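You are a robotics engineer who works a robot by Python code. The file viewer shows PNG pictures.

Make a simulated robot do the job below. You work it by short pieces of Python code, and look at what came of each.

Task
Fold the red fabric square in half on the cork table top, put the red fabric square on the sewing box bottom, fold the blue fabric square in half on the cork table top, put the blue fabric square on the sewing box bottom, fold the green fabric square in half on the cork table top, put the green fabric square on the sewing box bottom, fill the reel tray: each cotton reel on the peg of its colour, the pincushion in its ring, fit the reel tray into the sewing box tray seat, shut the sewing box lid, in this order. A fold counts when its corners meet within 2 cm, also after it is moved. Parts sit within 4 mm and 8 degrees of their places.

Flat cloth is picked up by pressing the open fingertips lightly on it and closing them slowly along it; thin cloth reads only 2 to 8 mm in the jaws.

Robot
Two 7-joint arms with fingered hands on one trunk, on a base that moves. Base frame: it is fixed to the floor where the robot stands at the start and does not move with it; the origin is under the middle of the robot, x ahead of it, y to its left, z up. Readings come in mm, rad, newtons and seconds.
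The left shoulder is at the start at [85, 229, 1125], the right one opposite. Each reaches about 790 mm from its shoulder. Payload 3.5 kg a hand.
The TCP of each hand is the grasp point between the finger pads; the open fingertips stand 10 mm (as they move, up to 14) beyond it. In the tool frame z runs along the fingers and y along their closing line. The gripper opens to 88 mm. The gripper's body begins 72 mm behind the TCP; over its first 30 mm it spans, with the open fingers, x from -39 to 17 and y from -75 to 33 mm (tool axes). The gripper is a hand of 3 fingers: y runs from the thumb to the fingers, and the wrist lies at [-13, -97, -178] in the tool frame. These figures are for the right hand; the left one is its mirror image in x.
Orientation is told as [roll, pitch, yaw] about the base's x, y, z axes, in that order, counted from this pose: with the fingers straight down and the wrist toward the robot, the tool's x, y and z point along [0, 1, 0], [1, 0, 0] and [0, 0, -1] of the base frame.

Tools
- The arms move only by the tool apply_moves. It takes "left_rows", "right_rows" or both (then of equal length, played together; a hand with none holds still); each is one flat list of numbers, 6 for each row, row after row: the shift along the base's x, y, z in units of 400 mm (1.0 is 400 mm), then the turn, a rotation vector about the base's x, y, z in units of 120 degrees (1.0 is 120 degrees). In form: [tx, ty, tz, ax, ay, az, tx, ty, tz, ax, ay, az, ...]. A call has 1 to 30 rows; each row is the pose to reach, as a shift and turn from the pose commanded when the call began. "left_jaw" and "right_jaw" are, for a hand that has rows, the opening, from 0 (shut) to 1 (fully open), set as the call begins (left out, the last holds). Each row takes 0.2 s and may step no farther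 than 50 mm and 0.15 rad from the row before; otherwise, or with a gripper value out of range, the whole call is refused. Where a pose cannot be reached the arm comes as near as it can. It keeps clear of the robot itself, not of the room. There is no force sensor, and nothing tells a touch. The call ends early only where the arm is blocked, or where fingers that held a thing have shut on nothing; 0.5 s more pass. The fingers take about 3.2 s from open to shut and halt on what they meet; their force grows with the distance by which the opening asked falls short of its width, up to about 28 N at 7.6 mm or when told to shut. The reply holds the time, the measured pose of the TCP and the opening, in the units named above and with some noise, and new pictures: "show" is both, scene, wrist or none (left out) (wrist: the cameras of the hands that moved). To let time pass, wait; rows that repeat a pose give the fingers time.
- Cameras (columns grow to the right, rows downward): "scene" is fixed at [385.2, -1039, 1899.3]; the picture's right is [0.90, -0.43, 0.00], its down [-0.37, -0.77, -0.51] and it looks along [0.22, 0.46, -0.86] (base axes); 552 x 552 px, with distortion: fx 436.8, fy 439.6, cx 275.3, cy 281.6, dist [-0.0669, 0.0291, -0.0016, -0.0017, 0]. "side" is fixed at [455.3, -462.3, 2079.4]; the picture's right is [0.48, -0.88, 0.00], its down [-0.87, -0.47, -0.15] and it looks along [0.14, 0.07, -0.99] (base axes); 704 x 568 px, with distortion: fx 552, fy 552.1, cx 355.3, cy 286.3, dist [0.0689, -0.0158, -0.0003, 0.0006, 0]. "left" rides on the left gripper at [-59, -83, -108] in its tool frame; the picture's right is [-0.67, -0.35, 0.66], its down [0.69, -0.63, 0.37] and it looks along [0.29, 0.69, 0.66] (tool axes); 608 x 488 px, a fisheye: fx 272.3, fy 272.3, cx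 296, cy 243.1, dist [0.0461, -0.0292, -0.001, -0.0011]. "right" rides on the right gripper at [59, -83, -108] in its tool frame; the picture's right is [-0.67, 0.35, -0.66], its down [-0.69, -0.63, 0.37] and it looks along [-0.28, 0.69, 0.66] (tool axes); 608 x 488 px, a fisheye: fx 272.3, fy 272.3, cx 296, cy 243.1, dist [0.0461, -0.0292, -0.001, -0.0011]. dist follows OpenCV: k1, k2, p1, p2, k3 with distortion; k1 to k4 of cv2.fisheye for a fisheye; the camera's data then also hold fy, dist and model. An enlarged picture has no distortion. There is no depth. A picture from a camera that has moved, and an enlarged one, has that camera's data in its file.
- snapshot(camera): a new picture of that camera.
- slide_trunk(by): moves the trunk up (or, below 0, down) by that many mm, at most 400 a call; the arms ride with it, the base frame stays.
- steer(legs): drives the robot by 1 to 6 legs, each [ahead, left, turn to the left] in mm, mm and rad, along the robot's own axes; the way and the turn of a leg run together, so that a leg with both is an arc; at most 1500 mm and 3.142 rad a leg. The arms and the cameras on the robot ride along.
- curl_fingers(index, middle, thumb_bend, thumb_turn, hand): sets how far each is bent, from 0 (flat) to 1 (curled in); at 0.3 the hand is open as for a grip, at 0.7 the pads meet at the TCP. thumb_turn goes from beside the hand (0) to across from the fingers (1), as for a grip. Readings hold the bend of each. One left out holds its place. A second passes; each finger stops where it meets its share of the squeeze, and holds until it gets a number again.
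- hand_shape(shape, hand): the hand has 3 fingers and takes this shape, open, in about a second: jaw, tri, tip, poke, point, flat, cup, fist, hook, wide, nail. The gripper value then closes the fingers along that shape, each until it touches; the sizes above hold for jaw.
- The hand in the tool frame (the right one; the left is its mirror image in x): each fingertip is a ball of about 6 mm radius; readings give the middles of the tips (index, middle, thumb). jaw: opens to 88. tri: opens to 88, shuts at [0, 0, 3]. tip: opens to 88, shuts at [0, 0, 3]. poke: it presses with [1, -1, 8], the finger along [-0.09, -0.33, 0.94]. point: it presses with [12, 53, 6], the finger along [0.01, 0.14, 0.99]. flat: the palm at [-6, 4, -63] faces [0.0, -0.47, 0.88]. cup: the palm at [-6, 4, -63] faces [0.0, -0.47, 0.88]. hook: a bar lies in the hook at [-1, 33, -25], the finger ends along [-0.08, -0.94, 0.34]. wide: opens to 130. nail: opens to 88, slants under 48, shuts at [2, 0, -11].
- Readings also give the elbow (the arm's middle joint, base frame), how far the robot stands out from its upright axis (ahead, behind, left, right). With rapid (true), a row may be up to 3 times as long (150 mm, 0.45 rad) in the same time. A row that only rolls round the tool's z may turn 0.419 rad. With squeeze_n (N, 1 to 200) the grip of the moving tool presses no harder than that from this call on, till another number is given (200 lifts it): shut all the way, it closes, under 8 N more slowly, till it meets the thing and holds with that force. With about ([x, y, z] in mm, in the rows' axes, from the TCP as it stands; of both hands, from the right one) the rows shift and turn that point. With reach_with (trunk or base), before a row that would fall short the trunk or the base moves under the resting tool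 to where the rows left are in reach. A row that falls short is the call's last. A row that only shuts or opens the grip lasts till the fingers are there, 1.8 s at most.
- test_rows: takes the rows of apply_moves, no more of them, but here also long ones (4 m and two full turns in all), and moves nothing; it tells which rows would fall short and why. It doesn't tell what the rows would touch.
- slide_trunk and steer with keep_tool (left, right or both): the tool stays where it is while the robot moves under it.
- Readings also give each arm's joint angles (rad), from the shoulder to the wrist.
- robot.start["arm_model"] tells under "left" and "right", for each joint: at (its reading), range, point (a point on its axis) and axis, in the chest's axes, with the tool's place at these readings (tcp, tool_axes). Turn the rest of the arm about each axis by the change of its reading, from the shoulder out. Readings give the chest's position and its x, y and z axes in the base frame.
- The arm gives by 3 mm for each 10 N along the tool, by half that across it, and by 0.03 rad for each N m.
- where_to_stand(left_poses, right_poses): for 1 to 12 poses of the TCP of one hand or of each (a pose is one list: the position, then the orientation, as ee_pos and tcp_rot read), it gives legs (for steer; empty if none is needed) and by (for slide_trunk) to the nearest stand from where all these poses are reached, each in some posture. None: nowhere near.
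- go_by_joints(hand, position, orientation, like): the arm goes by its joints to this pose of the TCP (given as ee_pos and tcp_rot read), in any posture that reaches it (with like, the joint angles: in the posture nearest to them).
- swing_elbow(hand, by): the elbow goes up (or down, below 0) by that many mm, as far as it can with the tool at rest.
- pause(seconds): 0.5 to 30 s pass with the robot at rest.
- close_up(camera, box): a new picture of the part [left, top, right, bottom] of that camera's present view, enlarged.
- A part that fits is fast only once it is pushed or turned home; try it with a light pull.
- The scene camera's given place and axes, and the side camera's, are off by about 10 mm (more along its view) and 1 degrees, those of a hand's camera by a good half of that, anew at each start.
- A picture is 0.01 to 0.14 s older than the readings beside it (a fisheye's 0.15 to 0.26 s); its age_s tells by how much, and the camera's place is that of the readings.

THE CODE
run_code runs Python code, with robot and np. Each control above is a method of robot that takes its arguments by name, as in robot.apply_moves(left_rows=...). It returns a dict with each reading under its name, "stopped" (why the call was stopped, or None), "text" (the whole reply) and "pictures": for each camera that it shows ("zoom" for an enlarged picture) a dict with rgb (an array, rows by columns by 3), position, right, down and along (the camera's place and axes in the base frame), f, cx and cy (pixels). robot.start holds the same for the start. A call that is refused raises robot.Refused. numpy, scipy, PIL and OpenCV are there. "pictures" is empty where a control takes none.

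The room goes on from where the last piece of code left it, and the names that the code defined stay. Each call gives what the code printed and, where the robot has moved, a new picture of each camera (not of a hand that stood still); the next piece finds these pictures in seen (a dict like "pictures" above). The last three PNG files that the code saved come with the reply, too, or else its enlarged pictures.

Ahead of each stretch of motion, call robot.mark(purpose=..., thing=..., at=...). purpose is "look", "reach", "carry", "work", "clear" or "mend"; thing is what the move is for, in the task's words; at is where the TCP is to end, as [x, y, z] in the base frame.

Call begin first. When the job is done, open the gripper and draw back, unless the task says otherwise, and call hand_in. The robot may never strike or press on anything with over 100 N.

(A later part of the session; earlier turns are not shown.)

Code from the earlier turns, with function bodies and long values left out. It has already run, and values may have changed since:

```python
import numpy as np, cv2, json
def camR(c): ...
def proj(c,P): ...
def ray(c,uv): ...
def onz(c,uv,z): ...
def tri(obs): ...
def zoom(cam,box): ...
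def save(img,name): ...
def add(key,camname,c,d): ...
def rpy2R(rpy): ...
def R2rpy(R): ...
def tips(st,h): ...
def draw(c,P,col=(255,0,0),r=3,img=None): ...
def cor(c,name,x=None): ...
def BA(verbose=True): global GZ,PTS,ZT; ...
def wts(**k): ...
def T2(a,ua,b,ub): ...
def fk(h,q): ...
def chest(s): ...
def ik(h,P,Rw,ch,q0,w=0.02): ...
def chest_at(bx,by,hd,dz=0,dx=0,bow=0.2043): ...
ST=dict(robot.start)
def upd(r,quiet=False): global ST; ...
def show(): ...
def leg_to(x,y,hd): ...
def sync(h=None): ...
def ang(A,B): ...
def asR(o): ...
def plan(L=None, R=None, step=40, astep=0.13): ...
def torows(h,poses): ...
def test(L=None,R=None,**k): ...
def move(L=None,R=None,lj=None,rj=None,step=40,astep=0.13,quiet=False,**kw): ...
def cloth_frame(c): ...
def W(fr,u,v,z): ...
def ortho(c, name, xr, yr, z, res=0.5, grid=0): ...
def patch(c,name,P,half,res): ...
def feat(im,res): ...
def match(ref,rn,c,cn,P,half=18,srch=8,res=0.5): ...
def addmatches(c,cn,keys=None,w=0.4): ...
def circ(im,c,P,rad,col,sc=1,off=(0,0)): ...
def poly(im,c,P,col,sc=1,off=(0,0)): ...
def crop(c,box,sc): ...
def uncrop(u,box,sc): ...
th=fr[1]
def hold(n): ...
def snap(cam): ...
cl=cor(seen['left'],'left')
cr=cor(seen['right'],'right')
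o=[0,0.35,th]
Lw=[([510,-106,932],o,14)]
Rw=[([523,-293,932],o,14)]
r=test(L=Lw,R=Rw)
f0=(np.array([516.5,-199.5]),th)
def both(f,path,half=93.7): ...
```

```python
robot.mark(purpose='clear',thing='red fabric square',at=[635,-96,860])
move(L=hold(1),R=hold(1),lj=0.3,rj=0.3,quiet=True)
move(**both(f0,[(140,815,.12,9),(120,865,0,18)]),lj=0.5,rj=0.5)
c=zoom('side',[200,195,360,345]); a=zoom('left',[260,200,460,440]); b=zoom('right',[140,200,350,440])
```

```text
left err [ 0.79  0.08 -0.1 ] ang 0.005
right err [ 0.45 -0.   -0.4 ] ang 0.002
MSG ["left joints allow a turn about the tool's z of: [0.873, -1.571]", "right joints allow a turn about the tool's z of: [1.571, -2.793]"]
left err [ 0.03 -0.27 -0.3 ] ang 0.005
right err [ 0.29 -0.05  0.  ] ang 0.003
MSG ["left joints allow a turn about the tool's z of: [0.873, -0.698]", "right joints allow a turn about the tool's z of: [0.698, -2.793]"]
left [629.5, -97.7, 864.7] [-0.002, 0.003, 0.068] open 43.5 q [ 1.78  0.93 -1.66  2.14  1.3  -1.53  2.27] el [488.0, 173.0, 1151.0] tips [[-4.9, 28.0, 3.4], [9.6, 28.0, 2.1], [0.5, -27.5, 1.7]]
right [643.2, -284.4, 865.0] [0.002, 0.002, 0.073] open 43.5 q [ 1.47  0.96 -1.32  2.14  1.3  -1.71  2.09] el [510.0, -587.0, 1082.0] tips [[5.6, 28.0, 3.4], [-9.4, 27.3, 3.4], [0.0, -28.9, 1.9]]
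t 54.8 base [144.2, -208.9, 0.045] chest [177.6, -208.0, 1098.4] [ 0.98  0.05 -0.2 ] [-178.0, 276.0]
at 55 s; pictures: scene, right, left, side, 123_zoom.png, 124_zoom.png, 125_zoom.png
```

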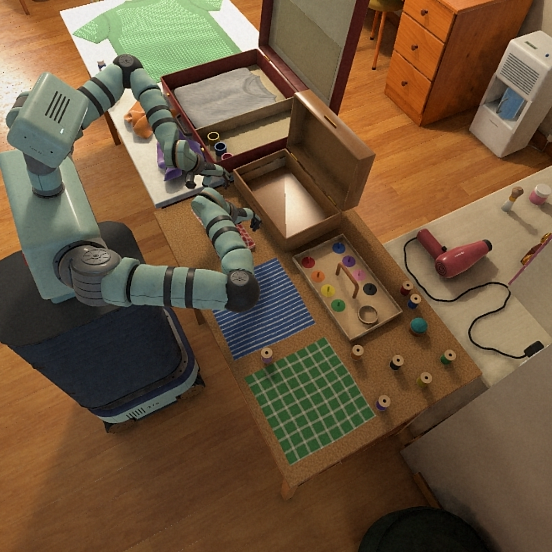

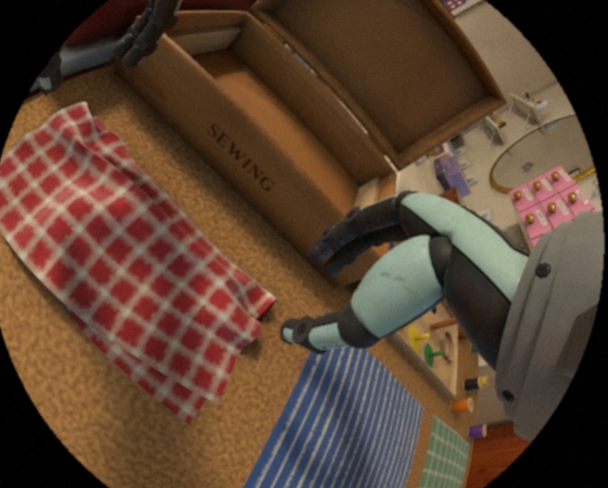

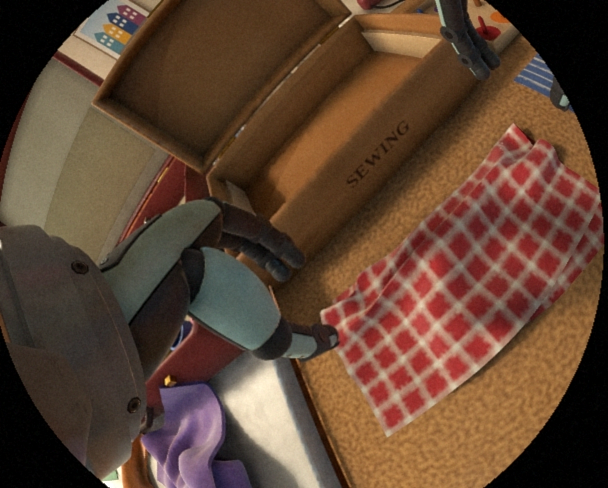

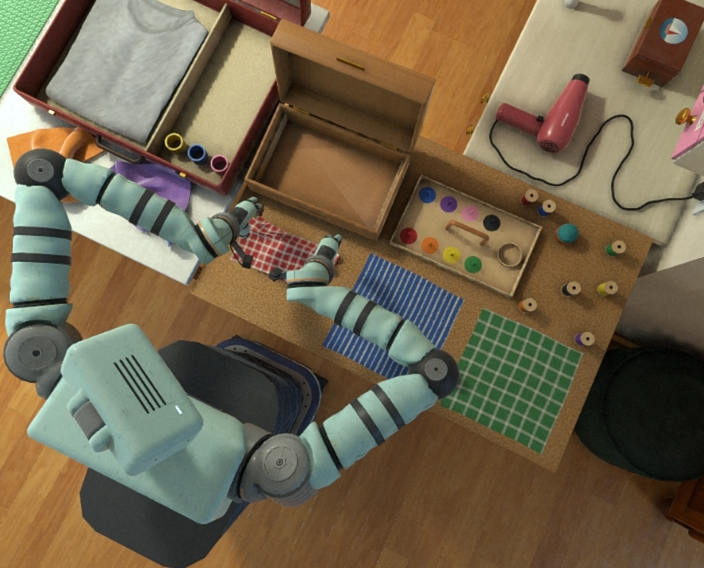

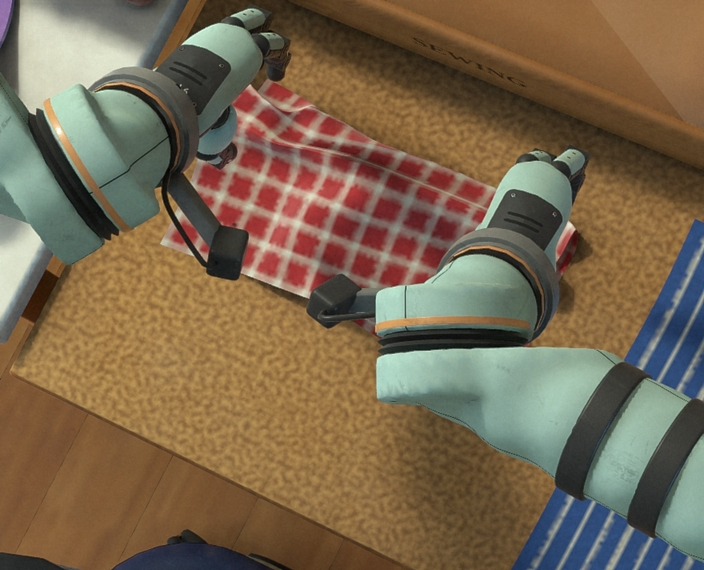

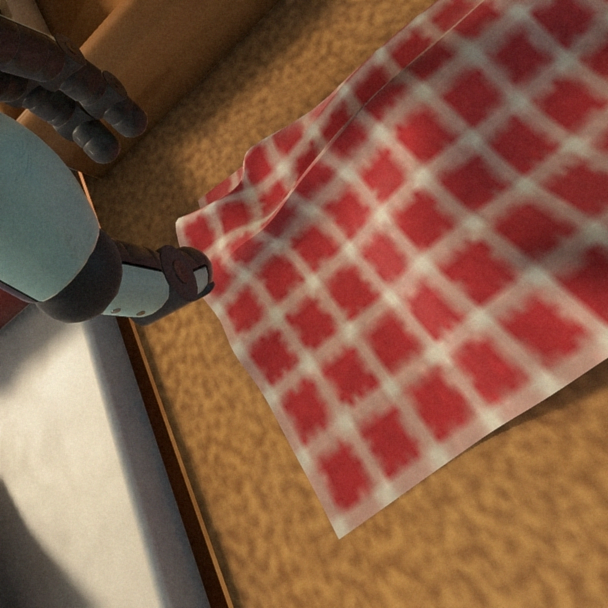

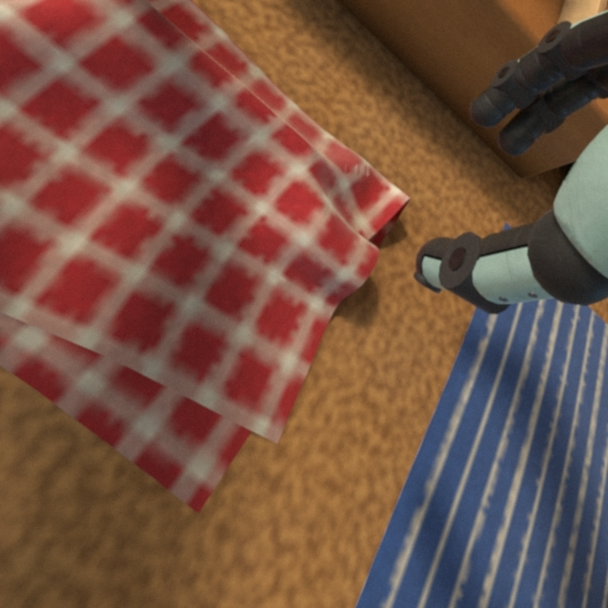

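```python
xr=(510,700);yr=(-340,-50)
ims=[ortho(k,n,xr,yr,ZT+2,0.45,25) for k,n in [(seen['left'],'left'),(seen['right'],'right')]]
save(np.vstack(ims),'a0.png')
print(onz(cor(b,'right'),[(202,511),(279,442),(409,200)],ZT+2))
print(onz(cor(a,'left'),[(339,539),(178,218)],ZT+2))
s=zoom('scene',[180,175,280,275]); save(s['rgb'],'a1.png')
s=zoom('right',[0,90,130,240]); save(s['rgb'],'a2.png')
```

```text
[[ 552.11 -299.72  781.17]
 [ 576.25 -309.72  781.17]
 [ 680.   -304.21  781.17]]
[[538.29 -68.47 781.17]
 [661.78 -61.03 781.17]]
at 55 s; pictures: a0.png, a1.png, a2.png
```

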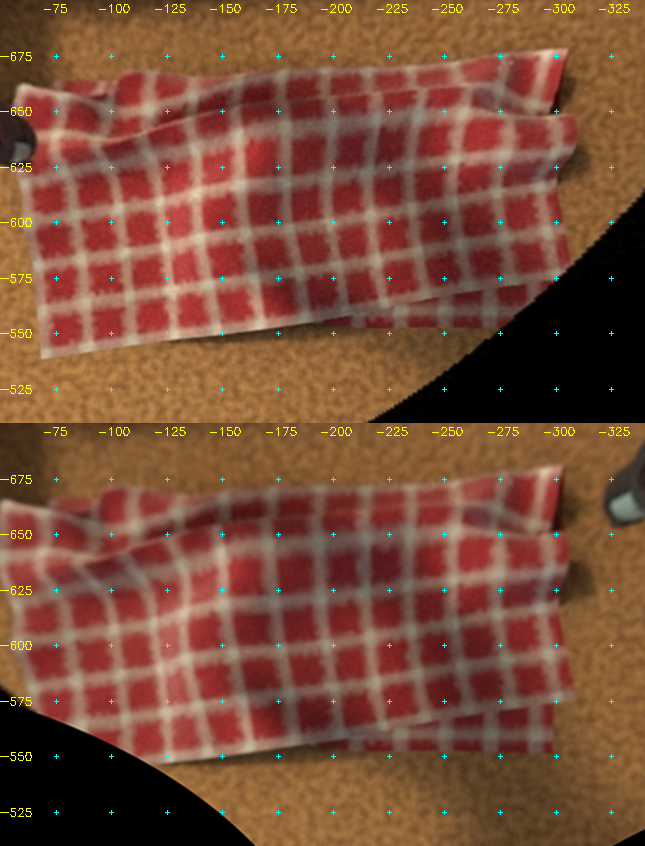

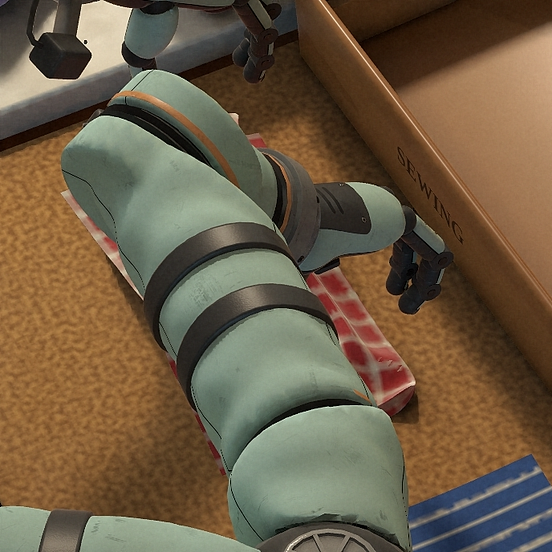

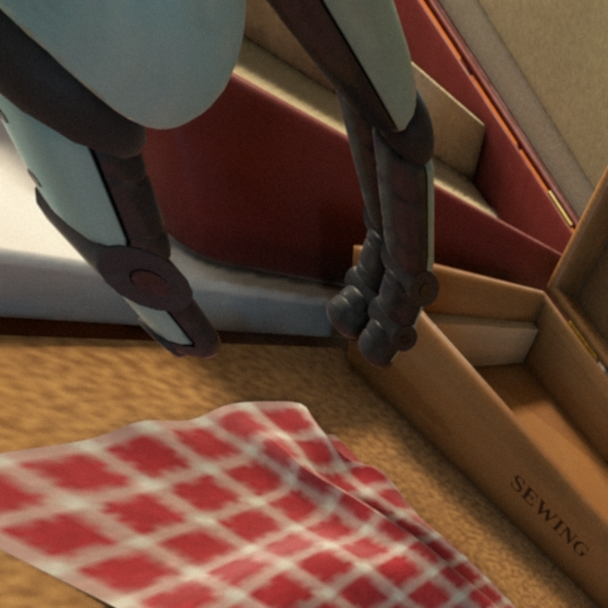

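```python
s1=zoom('left',[370,330,500,450]); s2=zoom('right',[0,210,130,370]); s3=zoom('left',[305,260,405,370])
```

```text
at 55 s; pictures: 129_zoom.png, 130_zoom.png, 131_zoom.png
```

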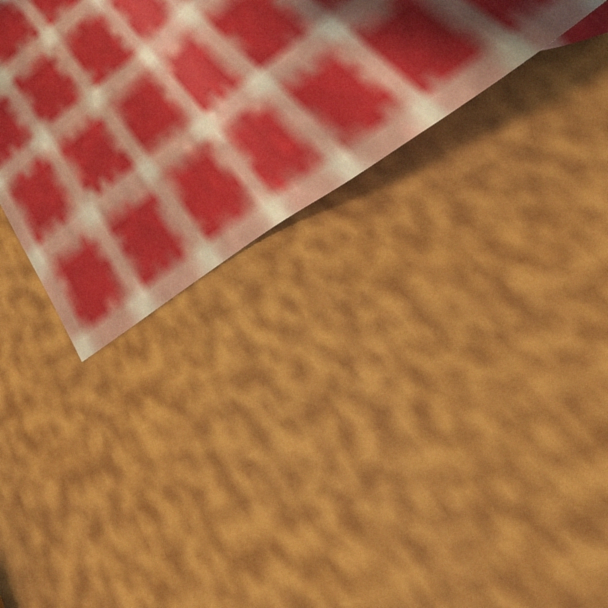

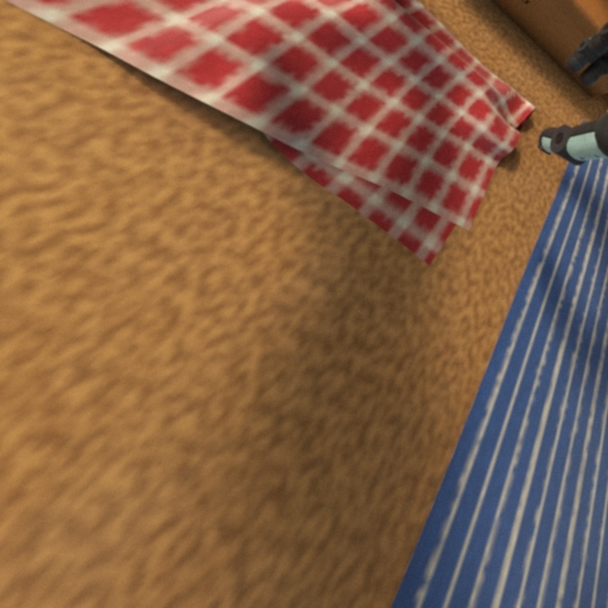

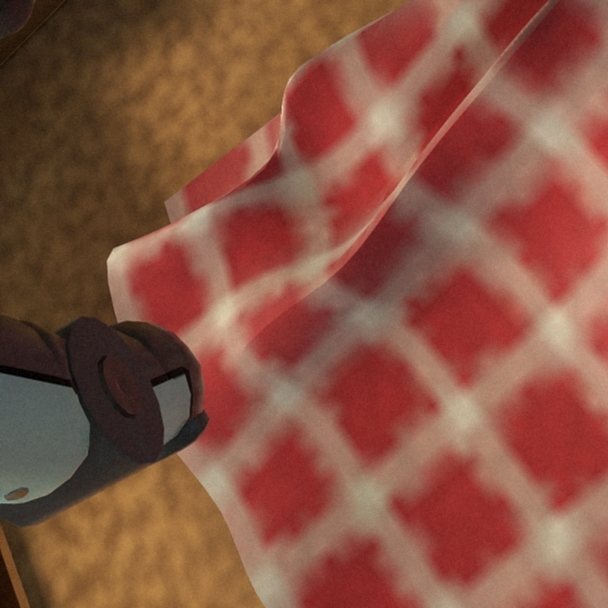

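```python
pl=np.array([574,-83.]); pr=np.array([615,-285.])
robot.mark(purpose='mend',thing='red fabric square',at=[574,-83,789.5])
move(L=[([*pl,815],[0,-0.02,0.1],14),([*pl,797],None,9),([*pl,789.3],None,4)],R=[([*pr,815],[0,0,0.14],14),([*pr,797],None,9),([*pr,790],None,4)],lj=0.73,rj=0.73)
a=zoom('left',[230,200,420,420]); b=zoom('right',[180,200,380,420]); c=zoom('right',[0,0,190,150])
```

```text
left err [0.4 0.2 0.3] ang 0.003
right err [0.3 0.4 0.7] ang 0.007
MSG ["left joints allow a turn about the tool's z of: [4.189, -0.349]", "right joints allow a turn about the tool's z of: [0.524, -1.047]"]
left [574.4, -82.8, 789.6] [0.003, -0.019, 0.101] open 62.9 q [ 1.61  0.88 -1.79  2.26  1.06 -1.68  2.57] el [490.0, 174.0, 1098.0] tips [[-4.7, 37.4, 2.6], [9.2, 37.2, 3.2], [0.3, -39.4, 2.2]]
right [615.3, -284.6, 790.7] [-0.005, -0.002, 0.136] open 63.6 q [ 1.3   0.9  -1.4   2.15  1.03 -1.64  2.08] el [499.0, -590.0, 1031.0] tips [[5.4, 37.4, 2.6], [-8.9, 37.8, 2.6], [0.3, -39.2, 2.2]]
t 57.0 base [144.2, -208.9, 0.045] chest [177.4, -208.1, 1098.9] [ 0.98  0.05 -0.2 ] [-178.0, 276.0]
at 57 s; pictures: scene, right, left, side, 133_zoom.png, 134_zoom.png, 135_zoom.png
```

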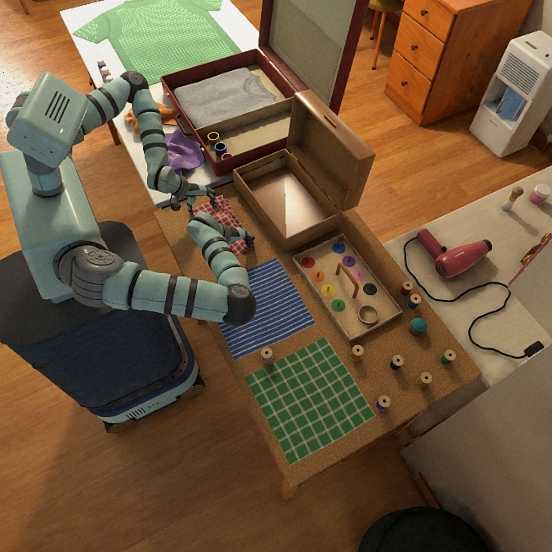

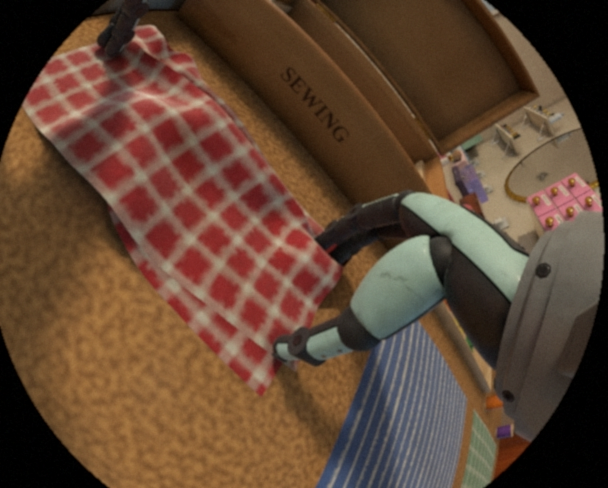

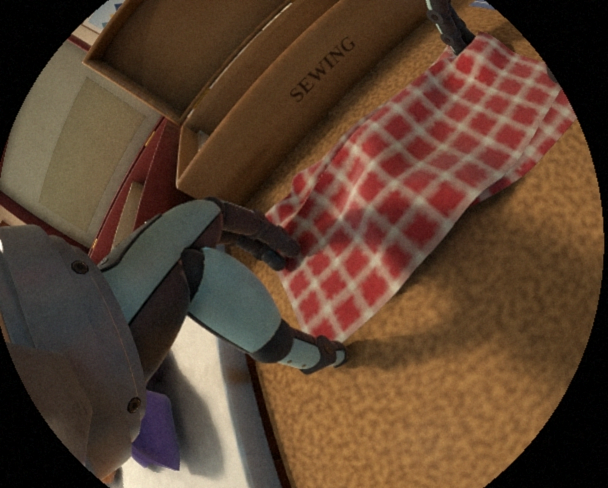

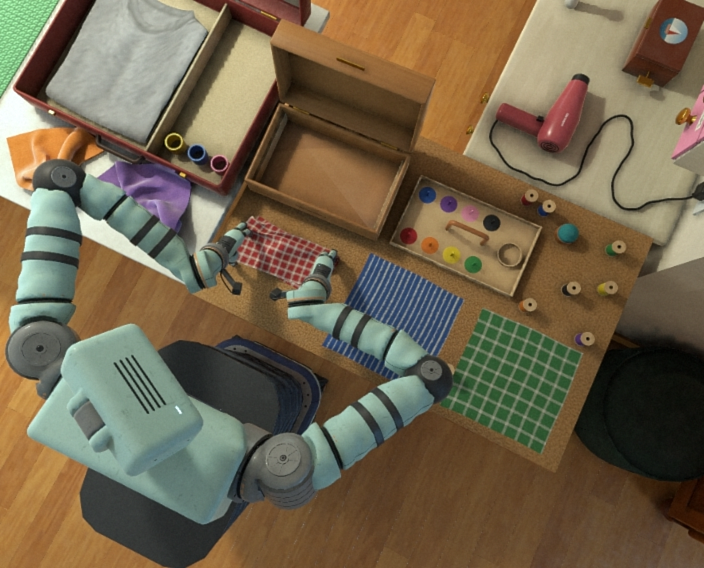

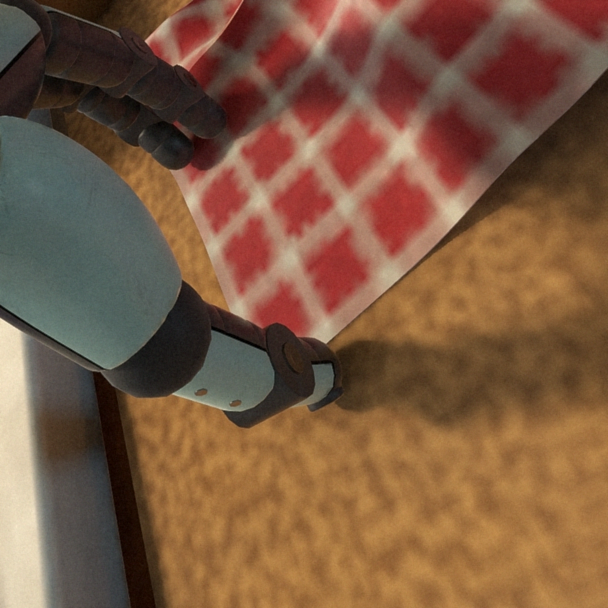

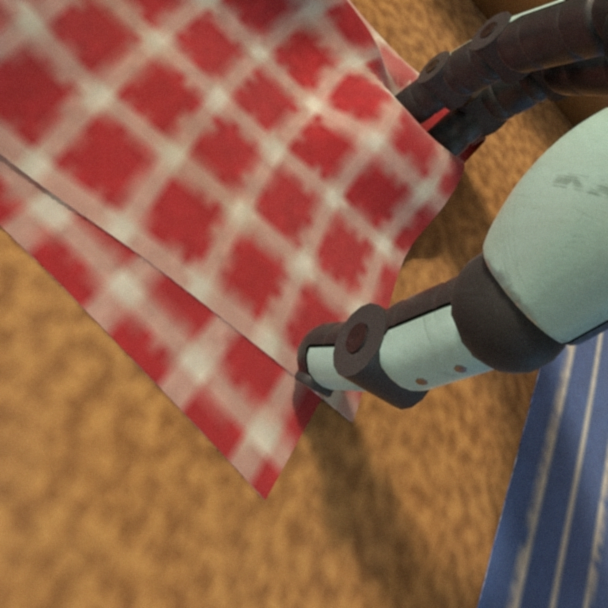

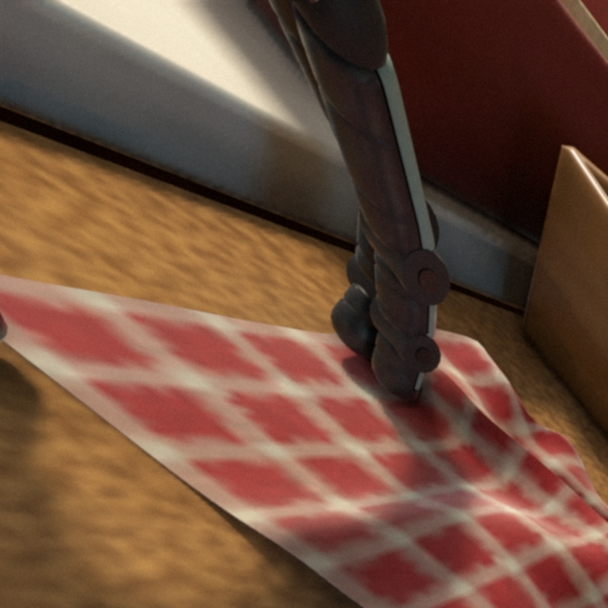

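```python
move(L=[([*pl,789],None)]+hold(9),R=hold(10),lj=0.3,rj=0.3,squeeze_n=7)
print(ST['left_bend'],ST['right_bend'])
a=zoom('left',[230,200,420,420]); b=zoom('right',[180,200,380,420]); c=zoom('right',[0,0,190,150])
```

```text
left err [0.2 0.2 0.9] ang 0.003
right err [ 0.2 -0.2  0.3] ang 0.006
MSG ["left joints allow a turn about the tool's z of: [4.189, -0.349]", "right joints allow a turn about the tool's z of: [0.524, -1.047]"]
left [574.2, -82.8, 789.9] [0.003, -0.019, 0.101] open 18.6 q [ 1.61  0.88 -1.79  2.26  1.06 -1.68  2.56] el [490.0, 175.0, 1098.0] tips [[-4.7, 11.6, 3.3], [8.5, 11.8, 2.4], [0.5, -16.7, 2.0]]
right [615.2, -285.2, 790.3] [-0.004, -0.002, 0.136] open 20.5 q [ 1.3   0.91 -1.4   2.15  1.03 -1.64  2.08] el [498.0, -591.0, 1031.0] tips [[5.2, 12.8, 3.3], [-8.5, 14.7, 3.0], [-0.2, -15.9, 1.8]]
t 60.4 base [144.2, -208.9, 0.045] chest [177.1, -208.1, 1098.8] [ 0.98  0.05 -0.2 ] [-178.0, 276.0]
[0.66, 0.65, 0.59, 1.0] [0.64, 0.62, 0.6, 1.0]
at 61 s; pictures: scene, right, left, side, 138_zoom.png, 139_zoom.png, 140_zoom.png
```

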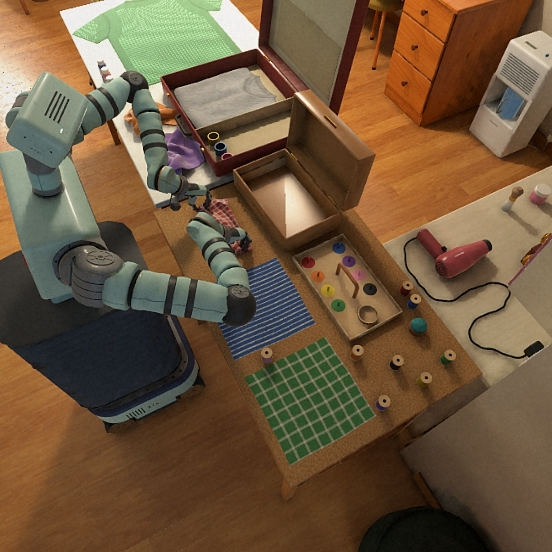

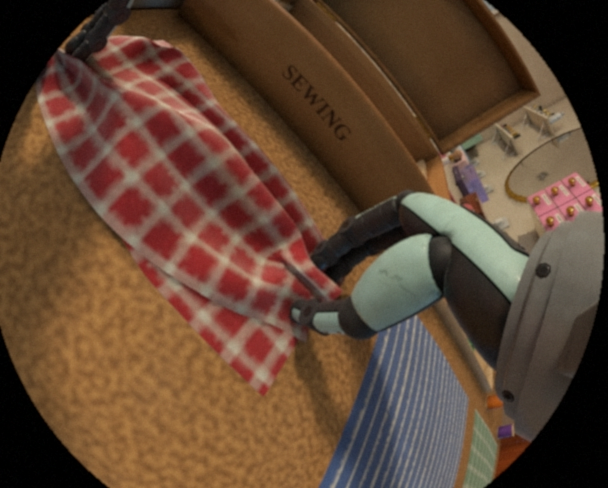

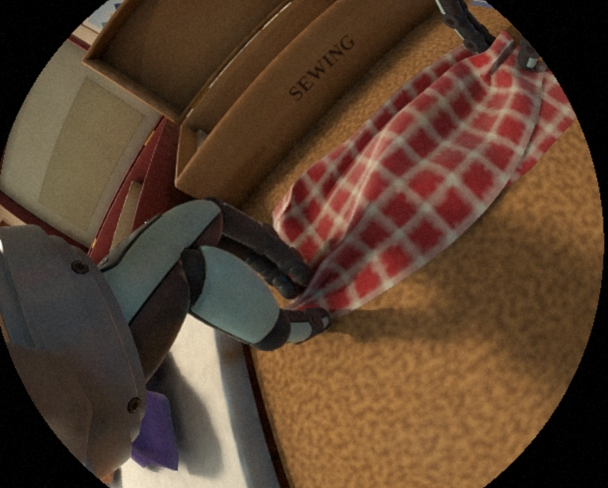

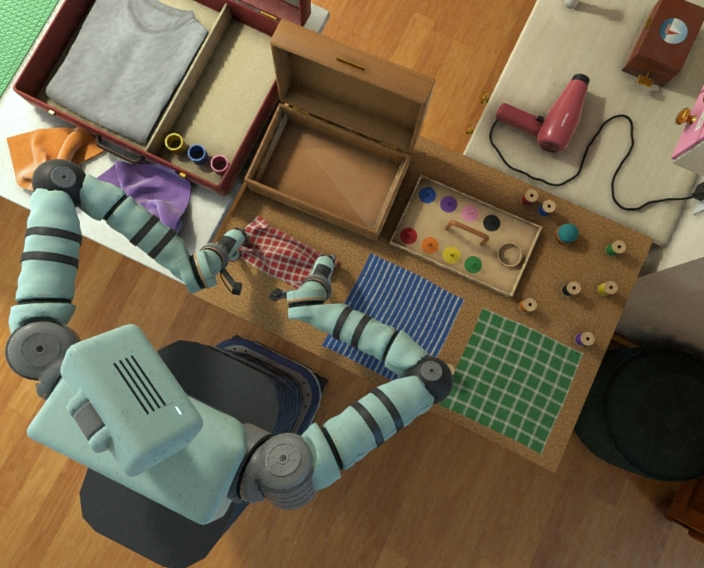

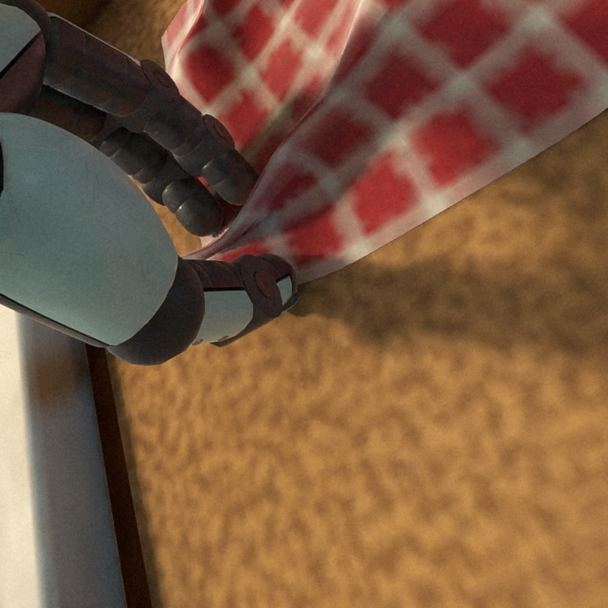

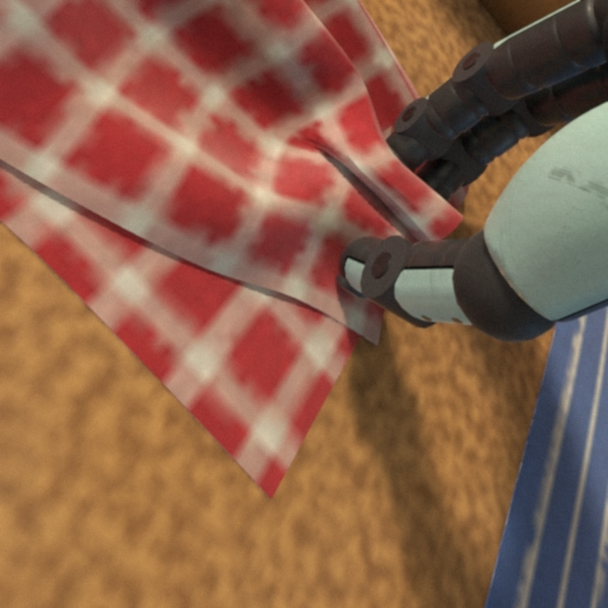

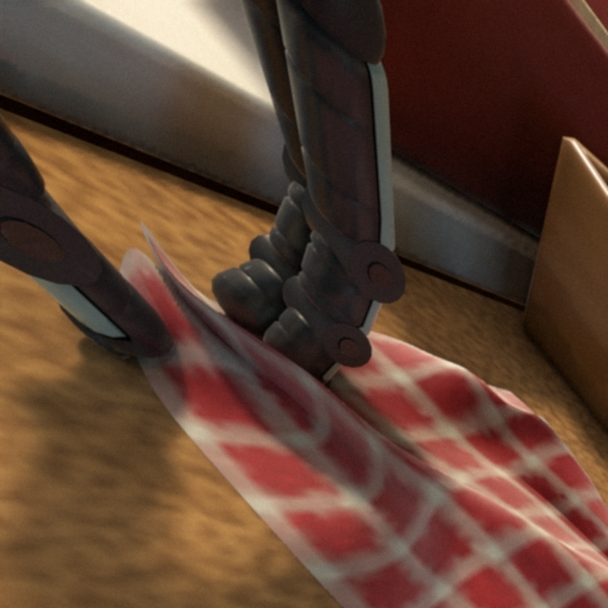

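```python
move(L=[([*pl,790.3],None)]+hold(7),R=[([*pr,791],None)]+hold(7),lj=0.0,rj=0.0,squeeze_n=7)
print(ST['left_bend'],ST['right_bend'])
a=zoom('left',[230,200,420,420]); b=zoom('right',[180,200,380,420]); c=zoom('right',[0,0,190,150])
```

```text
left err [0.2 0.1 0.3] ang 0.003
right err [0.4 0.1 0. ] ang 0.007
MSG ["left joints allow a turn about the tool's z of: [4.189, -0.349]", "right joints allow a turn about the tool's z of: [0.524, -1.047]"]
left [574.2, -82.9, 790.6] [0.003, -0.019, 0.101] open 6.5 q [ 1.61  0.88 -1.79  2.26  1.07 -1.68  2.57] el [490.0, 174.0, 1099.0] tips [[-4.8, 5.1, 2.4], [8.4, 4.6, 2.5], [0.0, -7.9, 0.3]]
right [615.4, -284.9, 791.0] [-0.005, -0.002, 0.136] open 10.4 q [ 1.3   0.9  -1.4   2.15  1.03 -1.64  2.08] el [499.0, -589.9, 1031.0] tips [[4.9, 7.6, 1.9], [-9.1, 9.2, 2.0], [1.0, -6.6, 0.6]]
t 62.2 base [144.2, -208.9, 0.045] chest [177.5, -208.0, 1098.8] [ 0.98  0.05 -0.2 ] [-178.0, 276.0]
[0.71, 0.7, 0.66, 1.0] [0.7, 0.68, 0.65, 1.0]
at 62 s; pictures: scene, right, left, side, 143_zoom.png, 144_zoom.png, 145_zoom.png
```

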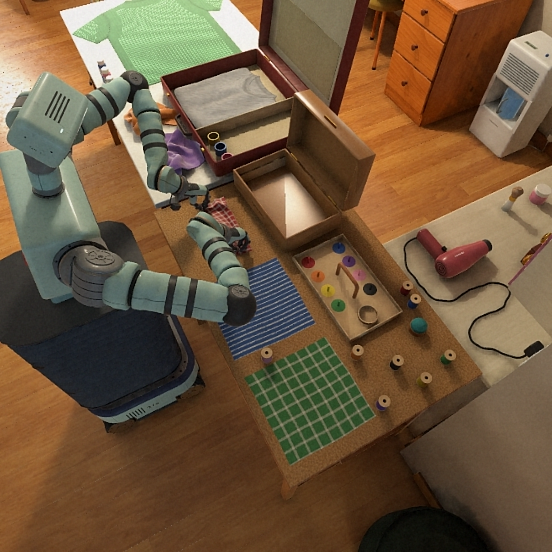

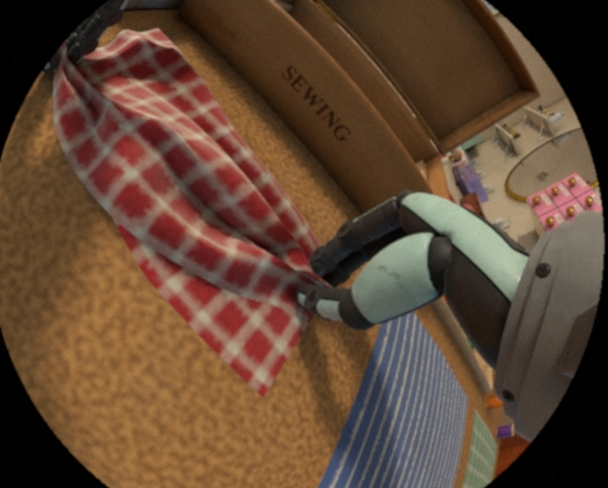

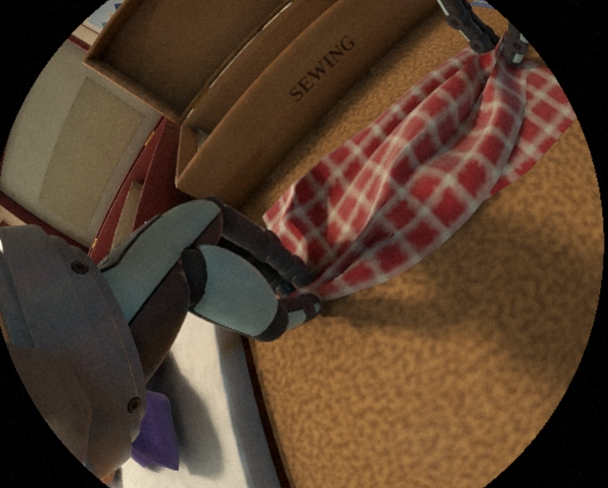

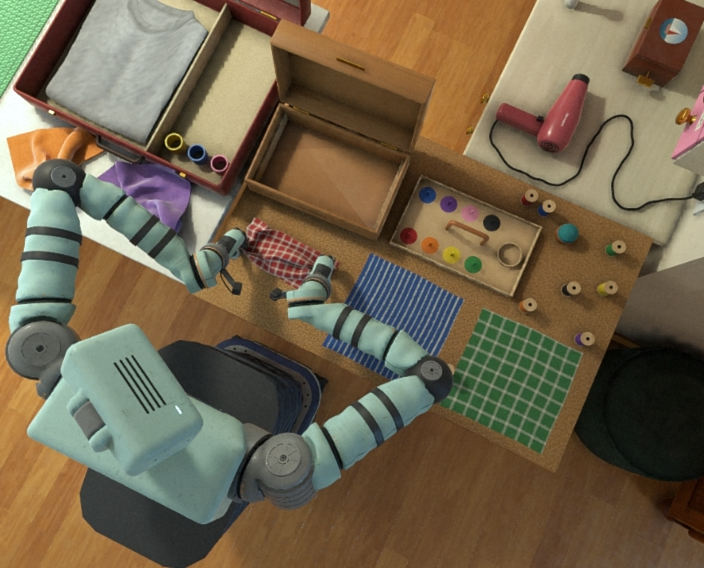

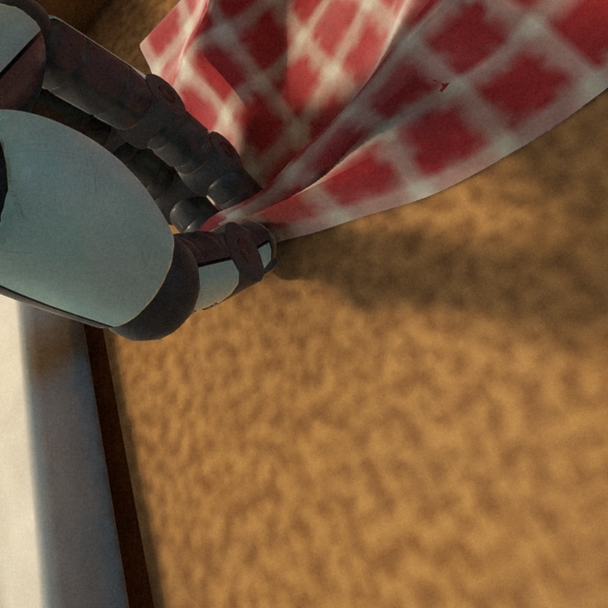

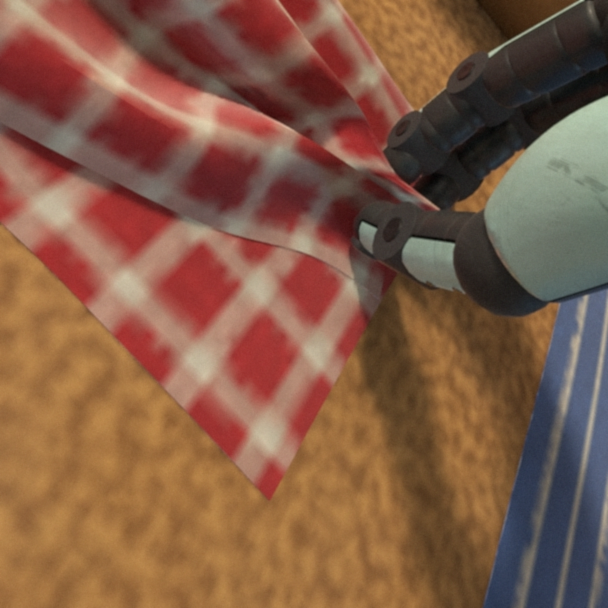

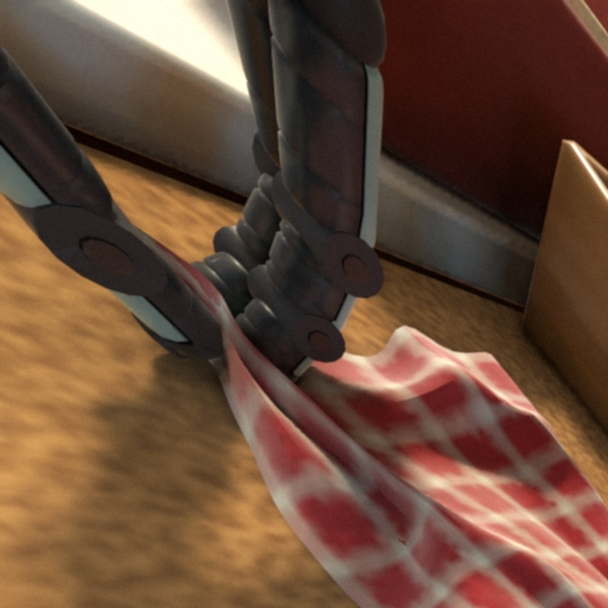

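```python
robot.mark(purpose='mend',thing='red fabric square',at=[600,-82,930])
move(L=[([576,-83,815],None,8),([600,-82,930],[0,0,.07],18)],R=[([614,-285,815],None,8),([614,-286,930],[0,0,.07],18)])
c=zoom('side',[200,195,360,345]); a=zoom('left',[260,200,500,440]); b=zoom('right',[110,200,350,440])
```

```text
left err [0.3 0.1 0.3] ang 0.005
right err [0.  0.  0.1] ang 0.004
MSG ["left joints allow a turn about the tool's z of: [2.618, -1.571]", "right joints allow a turn about the tool's z of: [1.571, -2.618]"]
left [600.3, -81.9, 930.3] [0.004, -0.002, 0.073] open 4.9 q [ 1.93  1.07 -1.62  2.3   1.5  -1.61  2.28] el [463.0, 194.0, 1198.0] tips [[-6.3, 5.2, 2.3], [9.0, 4.7, 2.3], [0.0, -7.9, 0.3]]
right [614.0, -286.0, 930.1] [0.002, -0.002, 0.073] open 9.9 q [ 1.61  1.02 -1.26  2.28  1.54 -1.85  2.2 ] el [507.0, -593.0, 1126.0] tips [[4.9, 7.6, 1.9], [-9.0, 7.6, 1.2], [1.0, -6.6, 0.6]]
t 65.0 base [144.2, -208.9, 0.045] chest [177.7, -207.9, 1097.5] [ 0.98  0.05 -0.2 ] [-178.0, 276.0]
at 65 s; pictures: scene, right, left, side, 148_zoom.png, 149_zoom.png, 150_zoom.png
```

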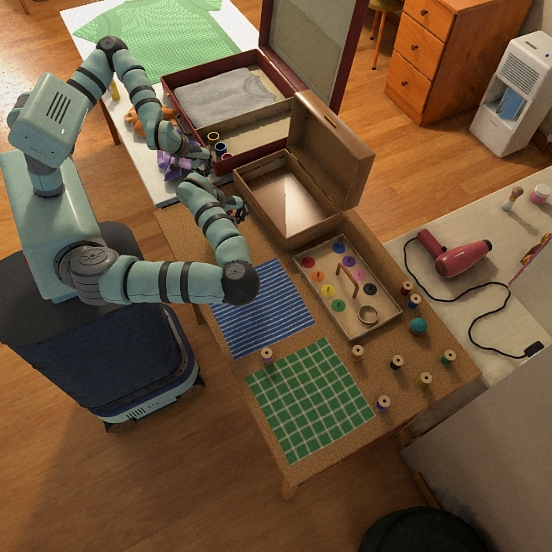

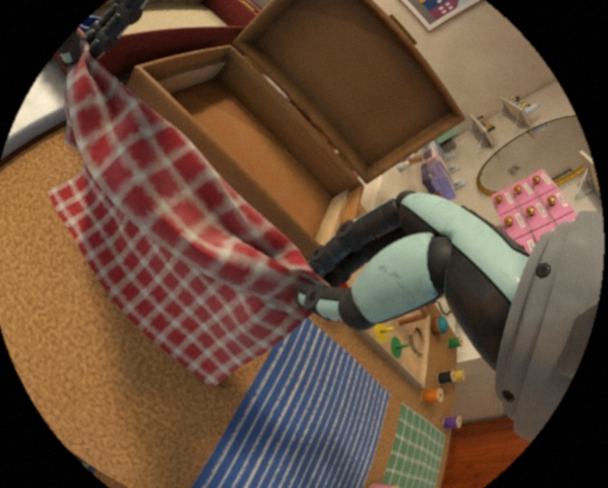

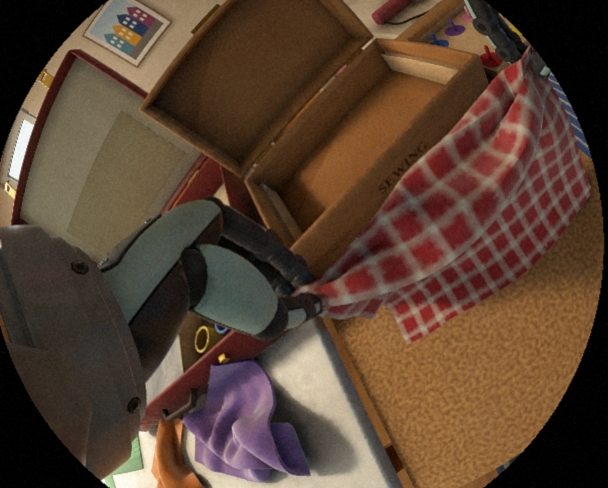

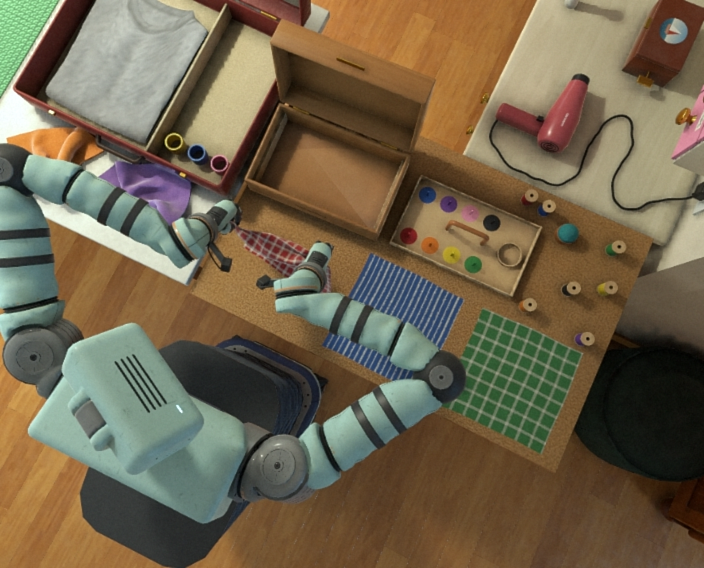

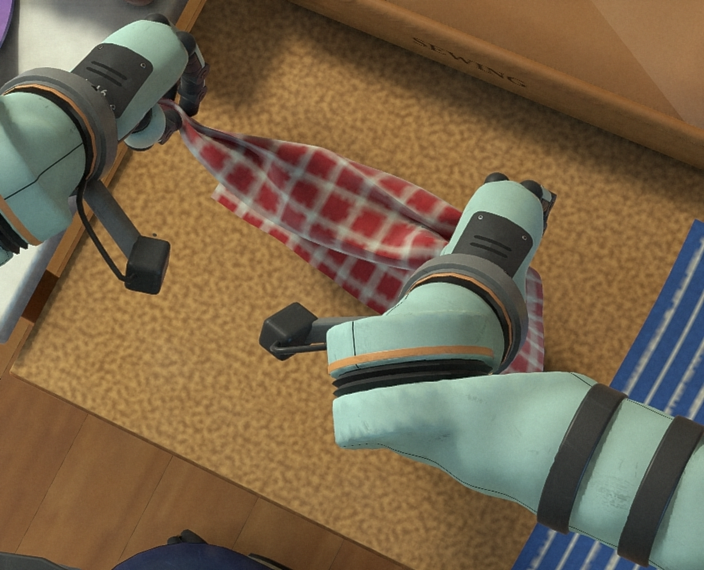

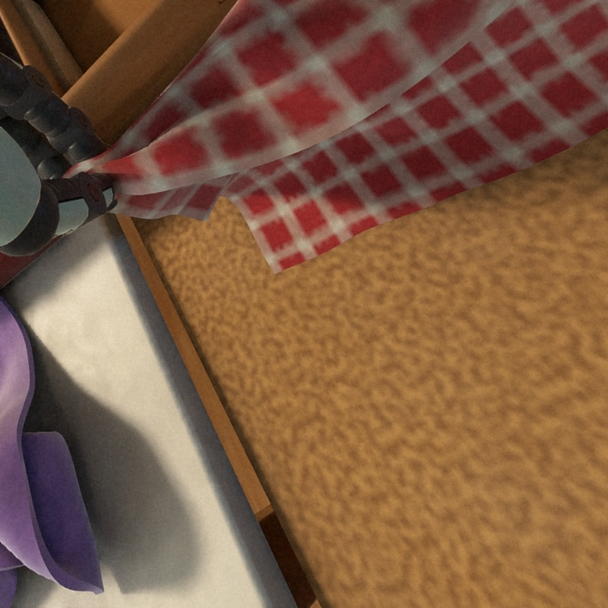

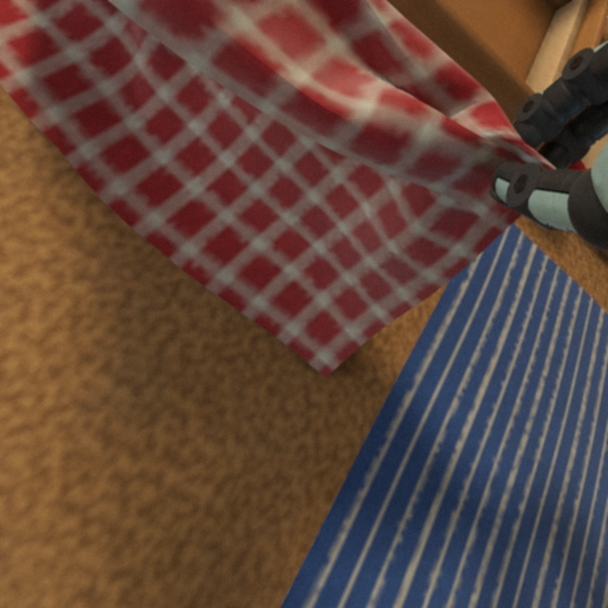

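```python
cl=cor(seen['left'],'left'); cr=cor(seen['right'],'right')
print(tri([(cor(a,'left'),(277,272)),(cr,(50,192))]))
print(tri([(cl,(592,191)),(cor(b,'right'),(326,376))]))
print(onz(cor(a,'left'),(277,272),ZT+1),onz(cor(b,'right'),(326,376),ZT+1))
xr=(510,700);yr=(-340,-50)
ims=[ortho(k,n,xr,yr,ZT+2,0.45,25) for k,n in [(seen['left'],'left'),(seen['right'],'right')]]
save(np.vstack(ims),'a0.png')
```

```text
(array([582.59, -82.65, 778.81]), array([1.79, 1.79]))
(array([ 569.04, -326.34,  781.72]), array([0.03, 0.03]))
[580.46 -82.84 780.17] [ 569.34 -326.97  780.17]
at 65 s; pictures: a0.png
```

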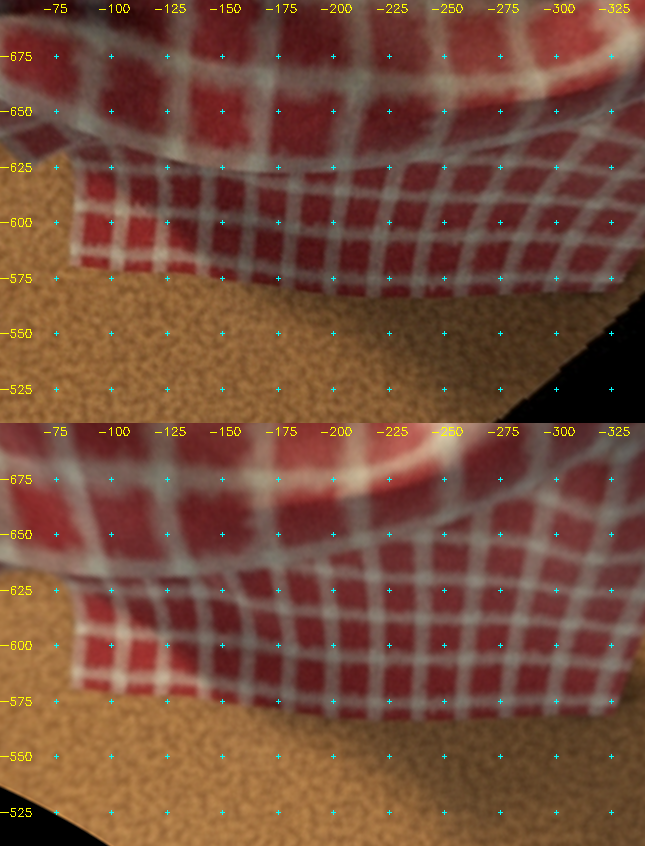

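```python
f1=(np.array([575,-205.]),-0.045)
def both(f,path,vl=100,vr=-100,yaw=None):
    y=f[1] if yaw is None else yaw
    return dict(L=[(W(f,u,vl,z),[0,p,y],s) for u,z,p,s in path],R=[(W(f,u,vr,z),[0,p,y],s) for u,z,p,s in path])
robot.mark(purpose='work',thing='red fabric square',at=list(W(f1,58,105,797)))
move(**both(f1,[(75,900,0,16),(108,866,0,14),(105,845,0,12),(85,815,0,12),(60,798,0,10)],105,-100))
c=zoom('side',[200,195,360,345]); a=zoom('left',[260,200,500,440]); b=zoom('right',[110,200,350,440])
```

```text
left err [ 0.44 -0.09 -0.4 ] ang 0.004
right err [ 0.06 -0.    0.1 ] ang 0.006
MSG ["left joints allow a turn about the tool's z of: [0.873, -0.698]", "right joints allow a turn about the tool's z of: [0.524, -1.047]"]
left [640.1, -102.9, 797.6] [0.002, -0.003, -0.047] open 4.9 q [ 1.58  0.87 -1.66  2.03  1.05 -1.4   2.13] el [491.0, 172.0, 1094.0] tips [[-6.3, 5.2, 2.3], [9.0, 4.7, 2.3], [0.0, -7.9, 0.3]]
right [630.5, -307.6, 798.1] [-0.002, 0.002, -0.04] open 9.9 q [ 1.31  0.93 -1.38  2.13  1.12 -1.74  2.23] el [498.0, -595.0, 1039.0] tips [[4.9, 7.6, 1.9], [-9.0, 7.6, 1.2], [1.0, -6.6, 0.6]]
t 69.6 base [144.2, -208.9, 0.045] chest [177.8, -208.1, 1098.7] [ 0.98  0.05 -0.2 ] [-178.0, 276.0]
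at 70 s; pictures: scene, right, left, side, 153_zoom.png, 154_zoom.png, 155_zoom.png
```

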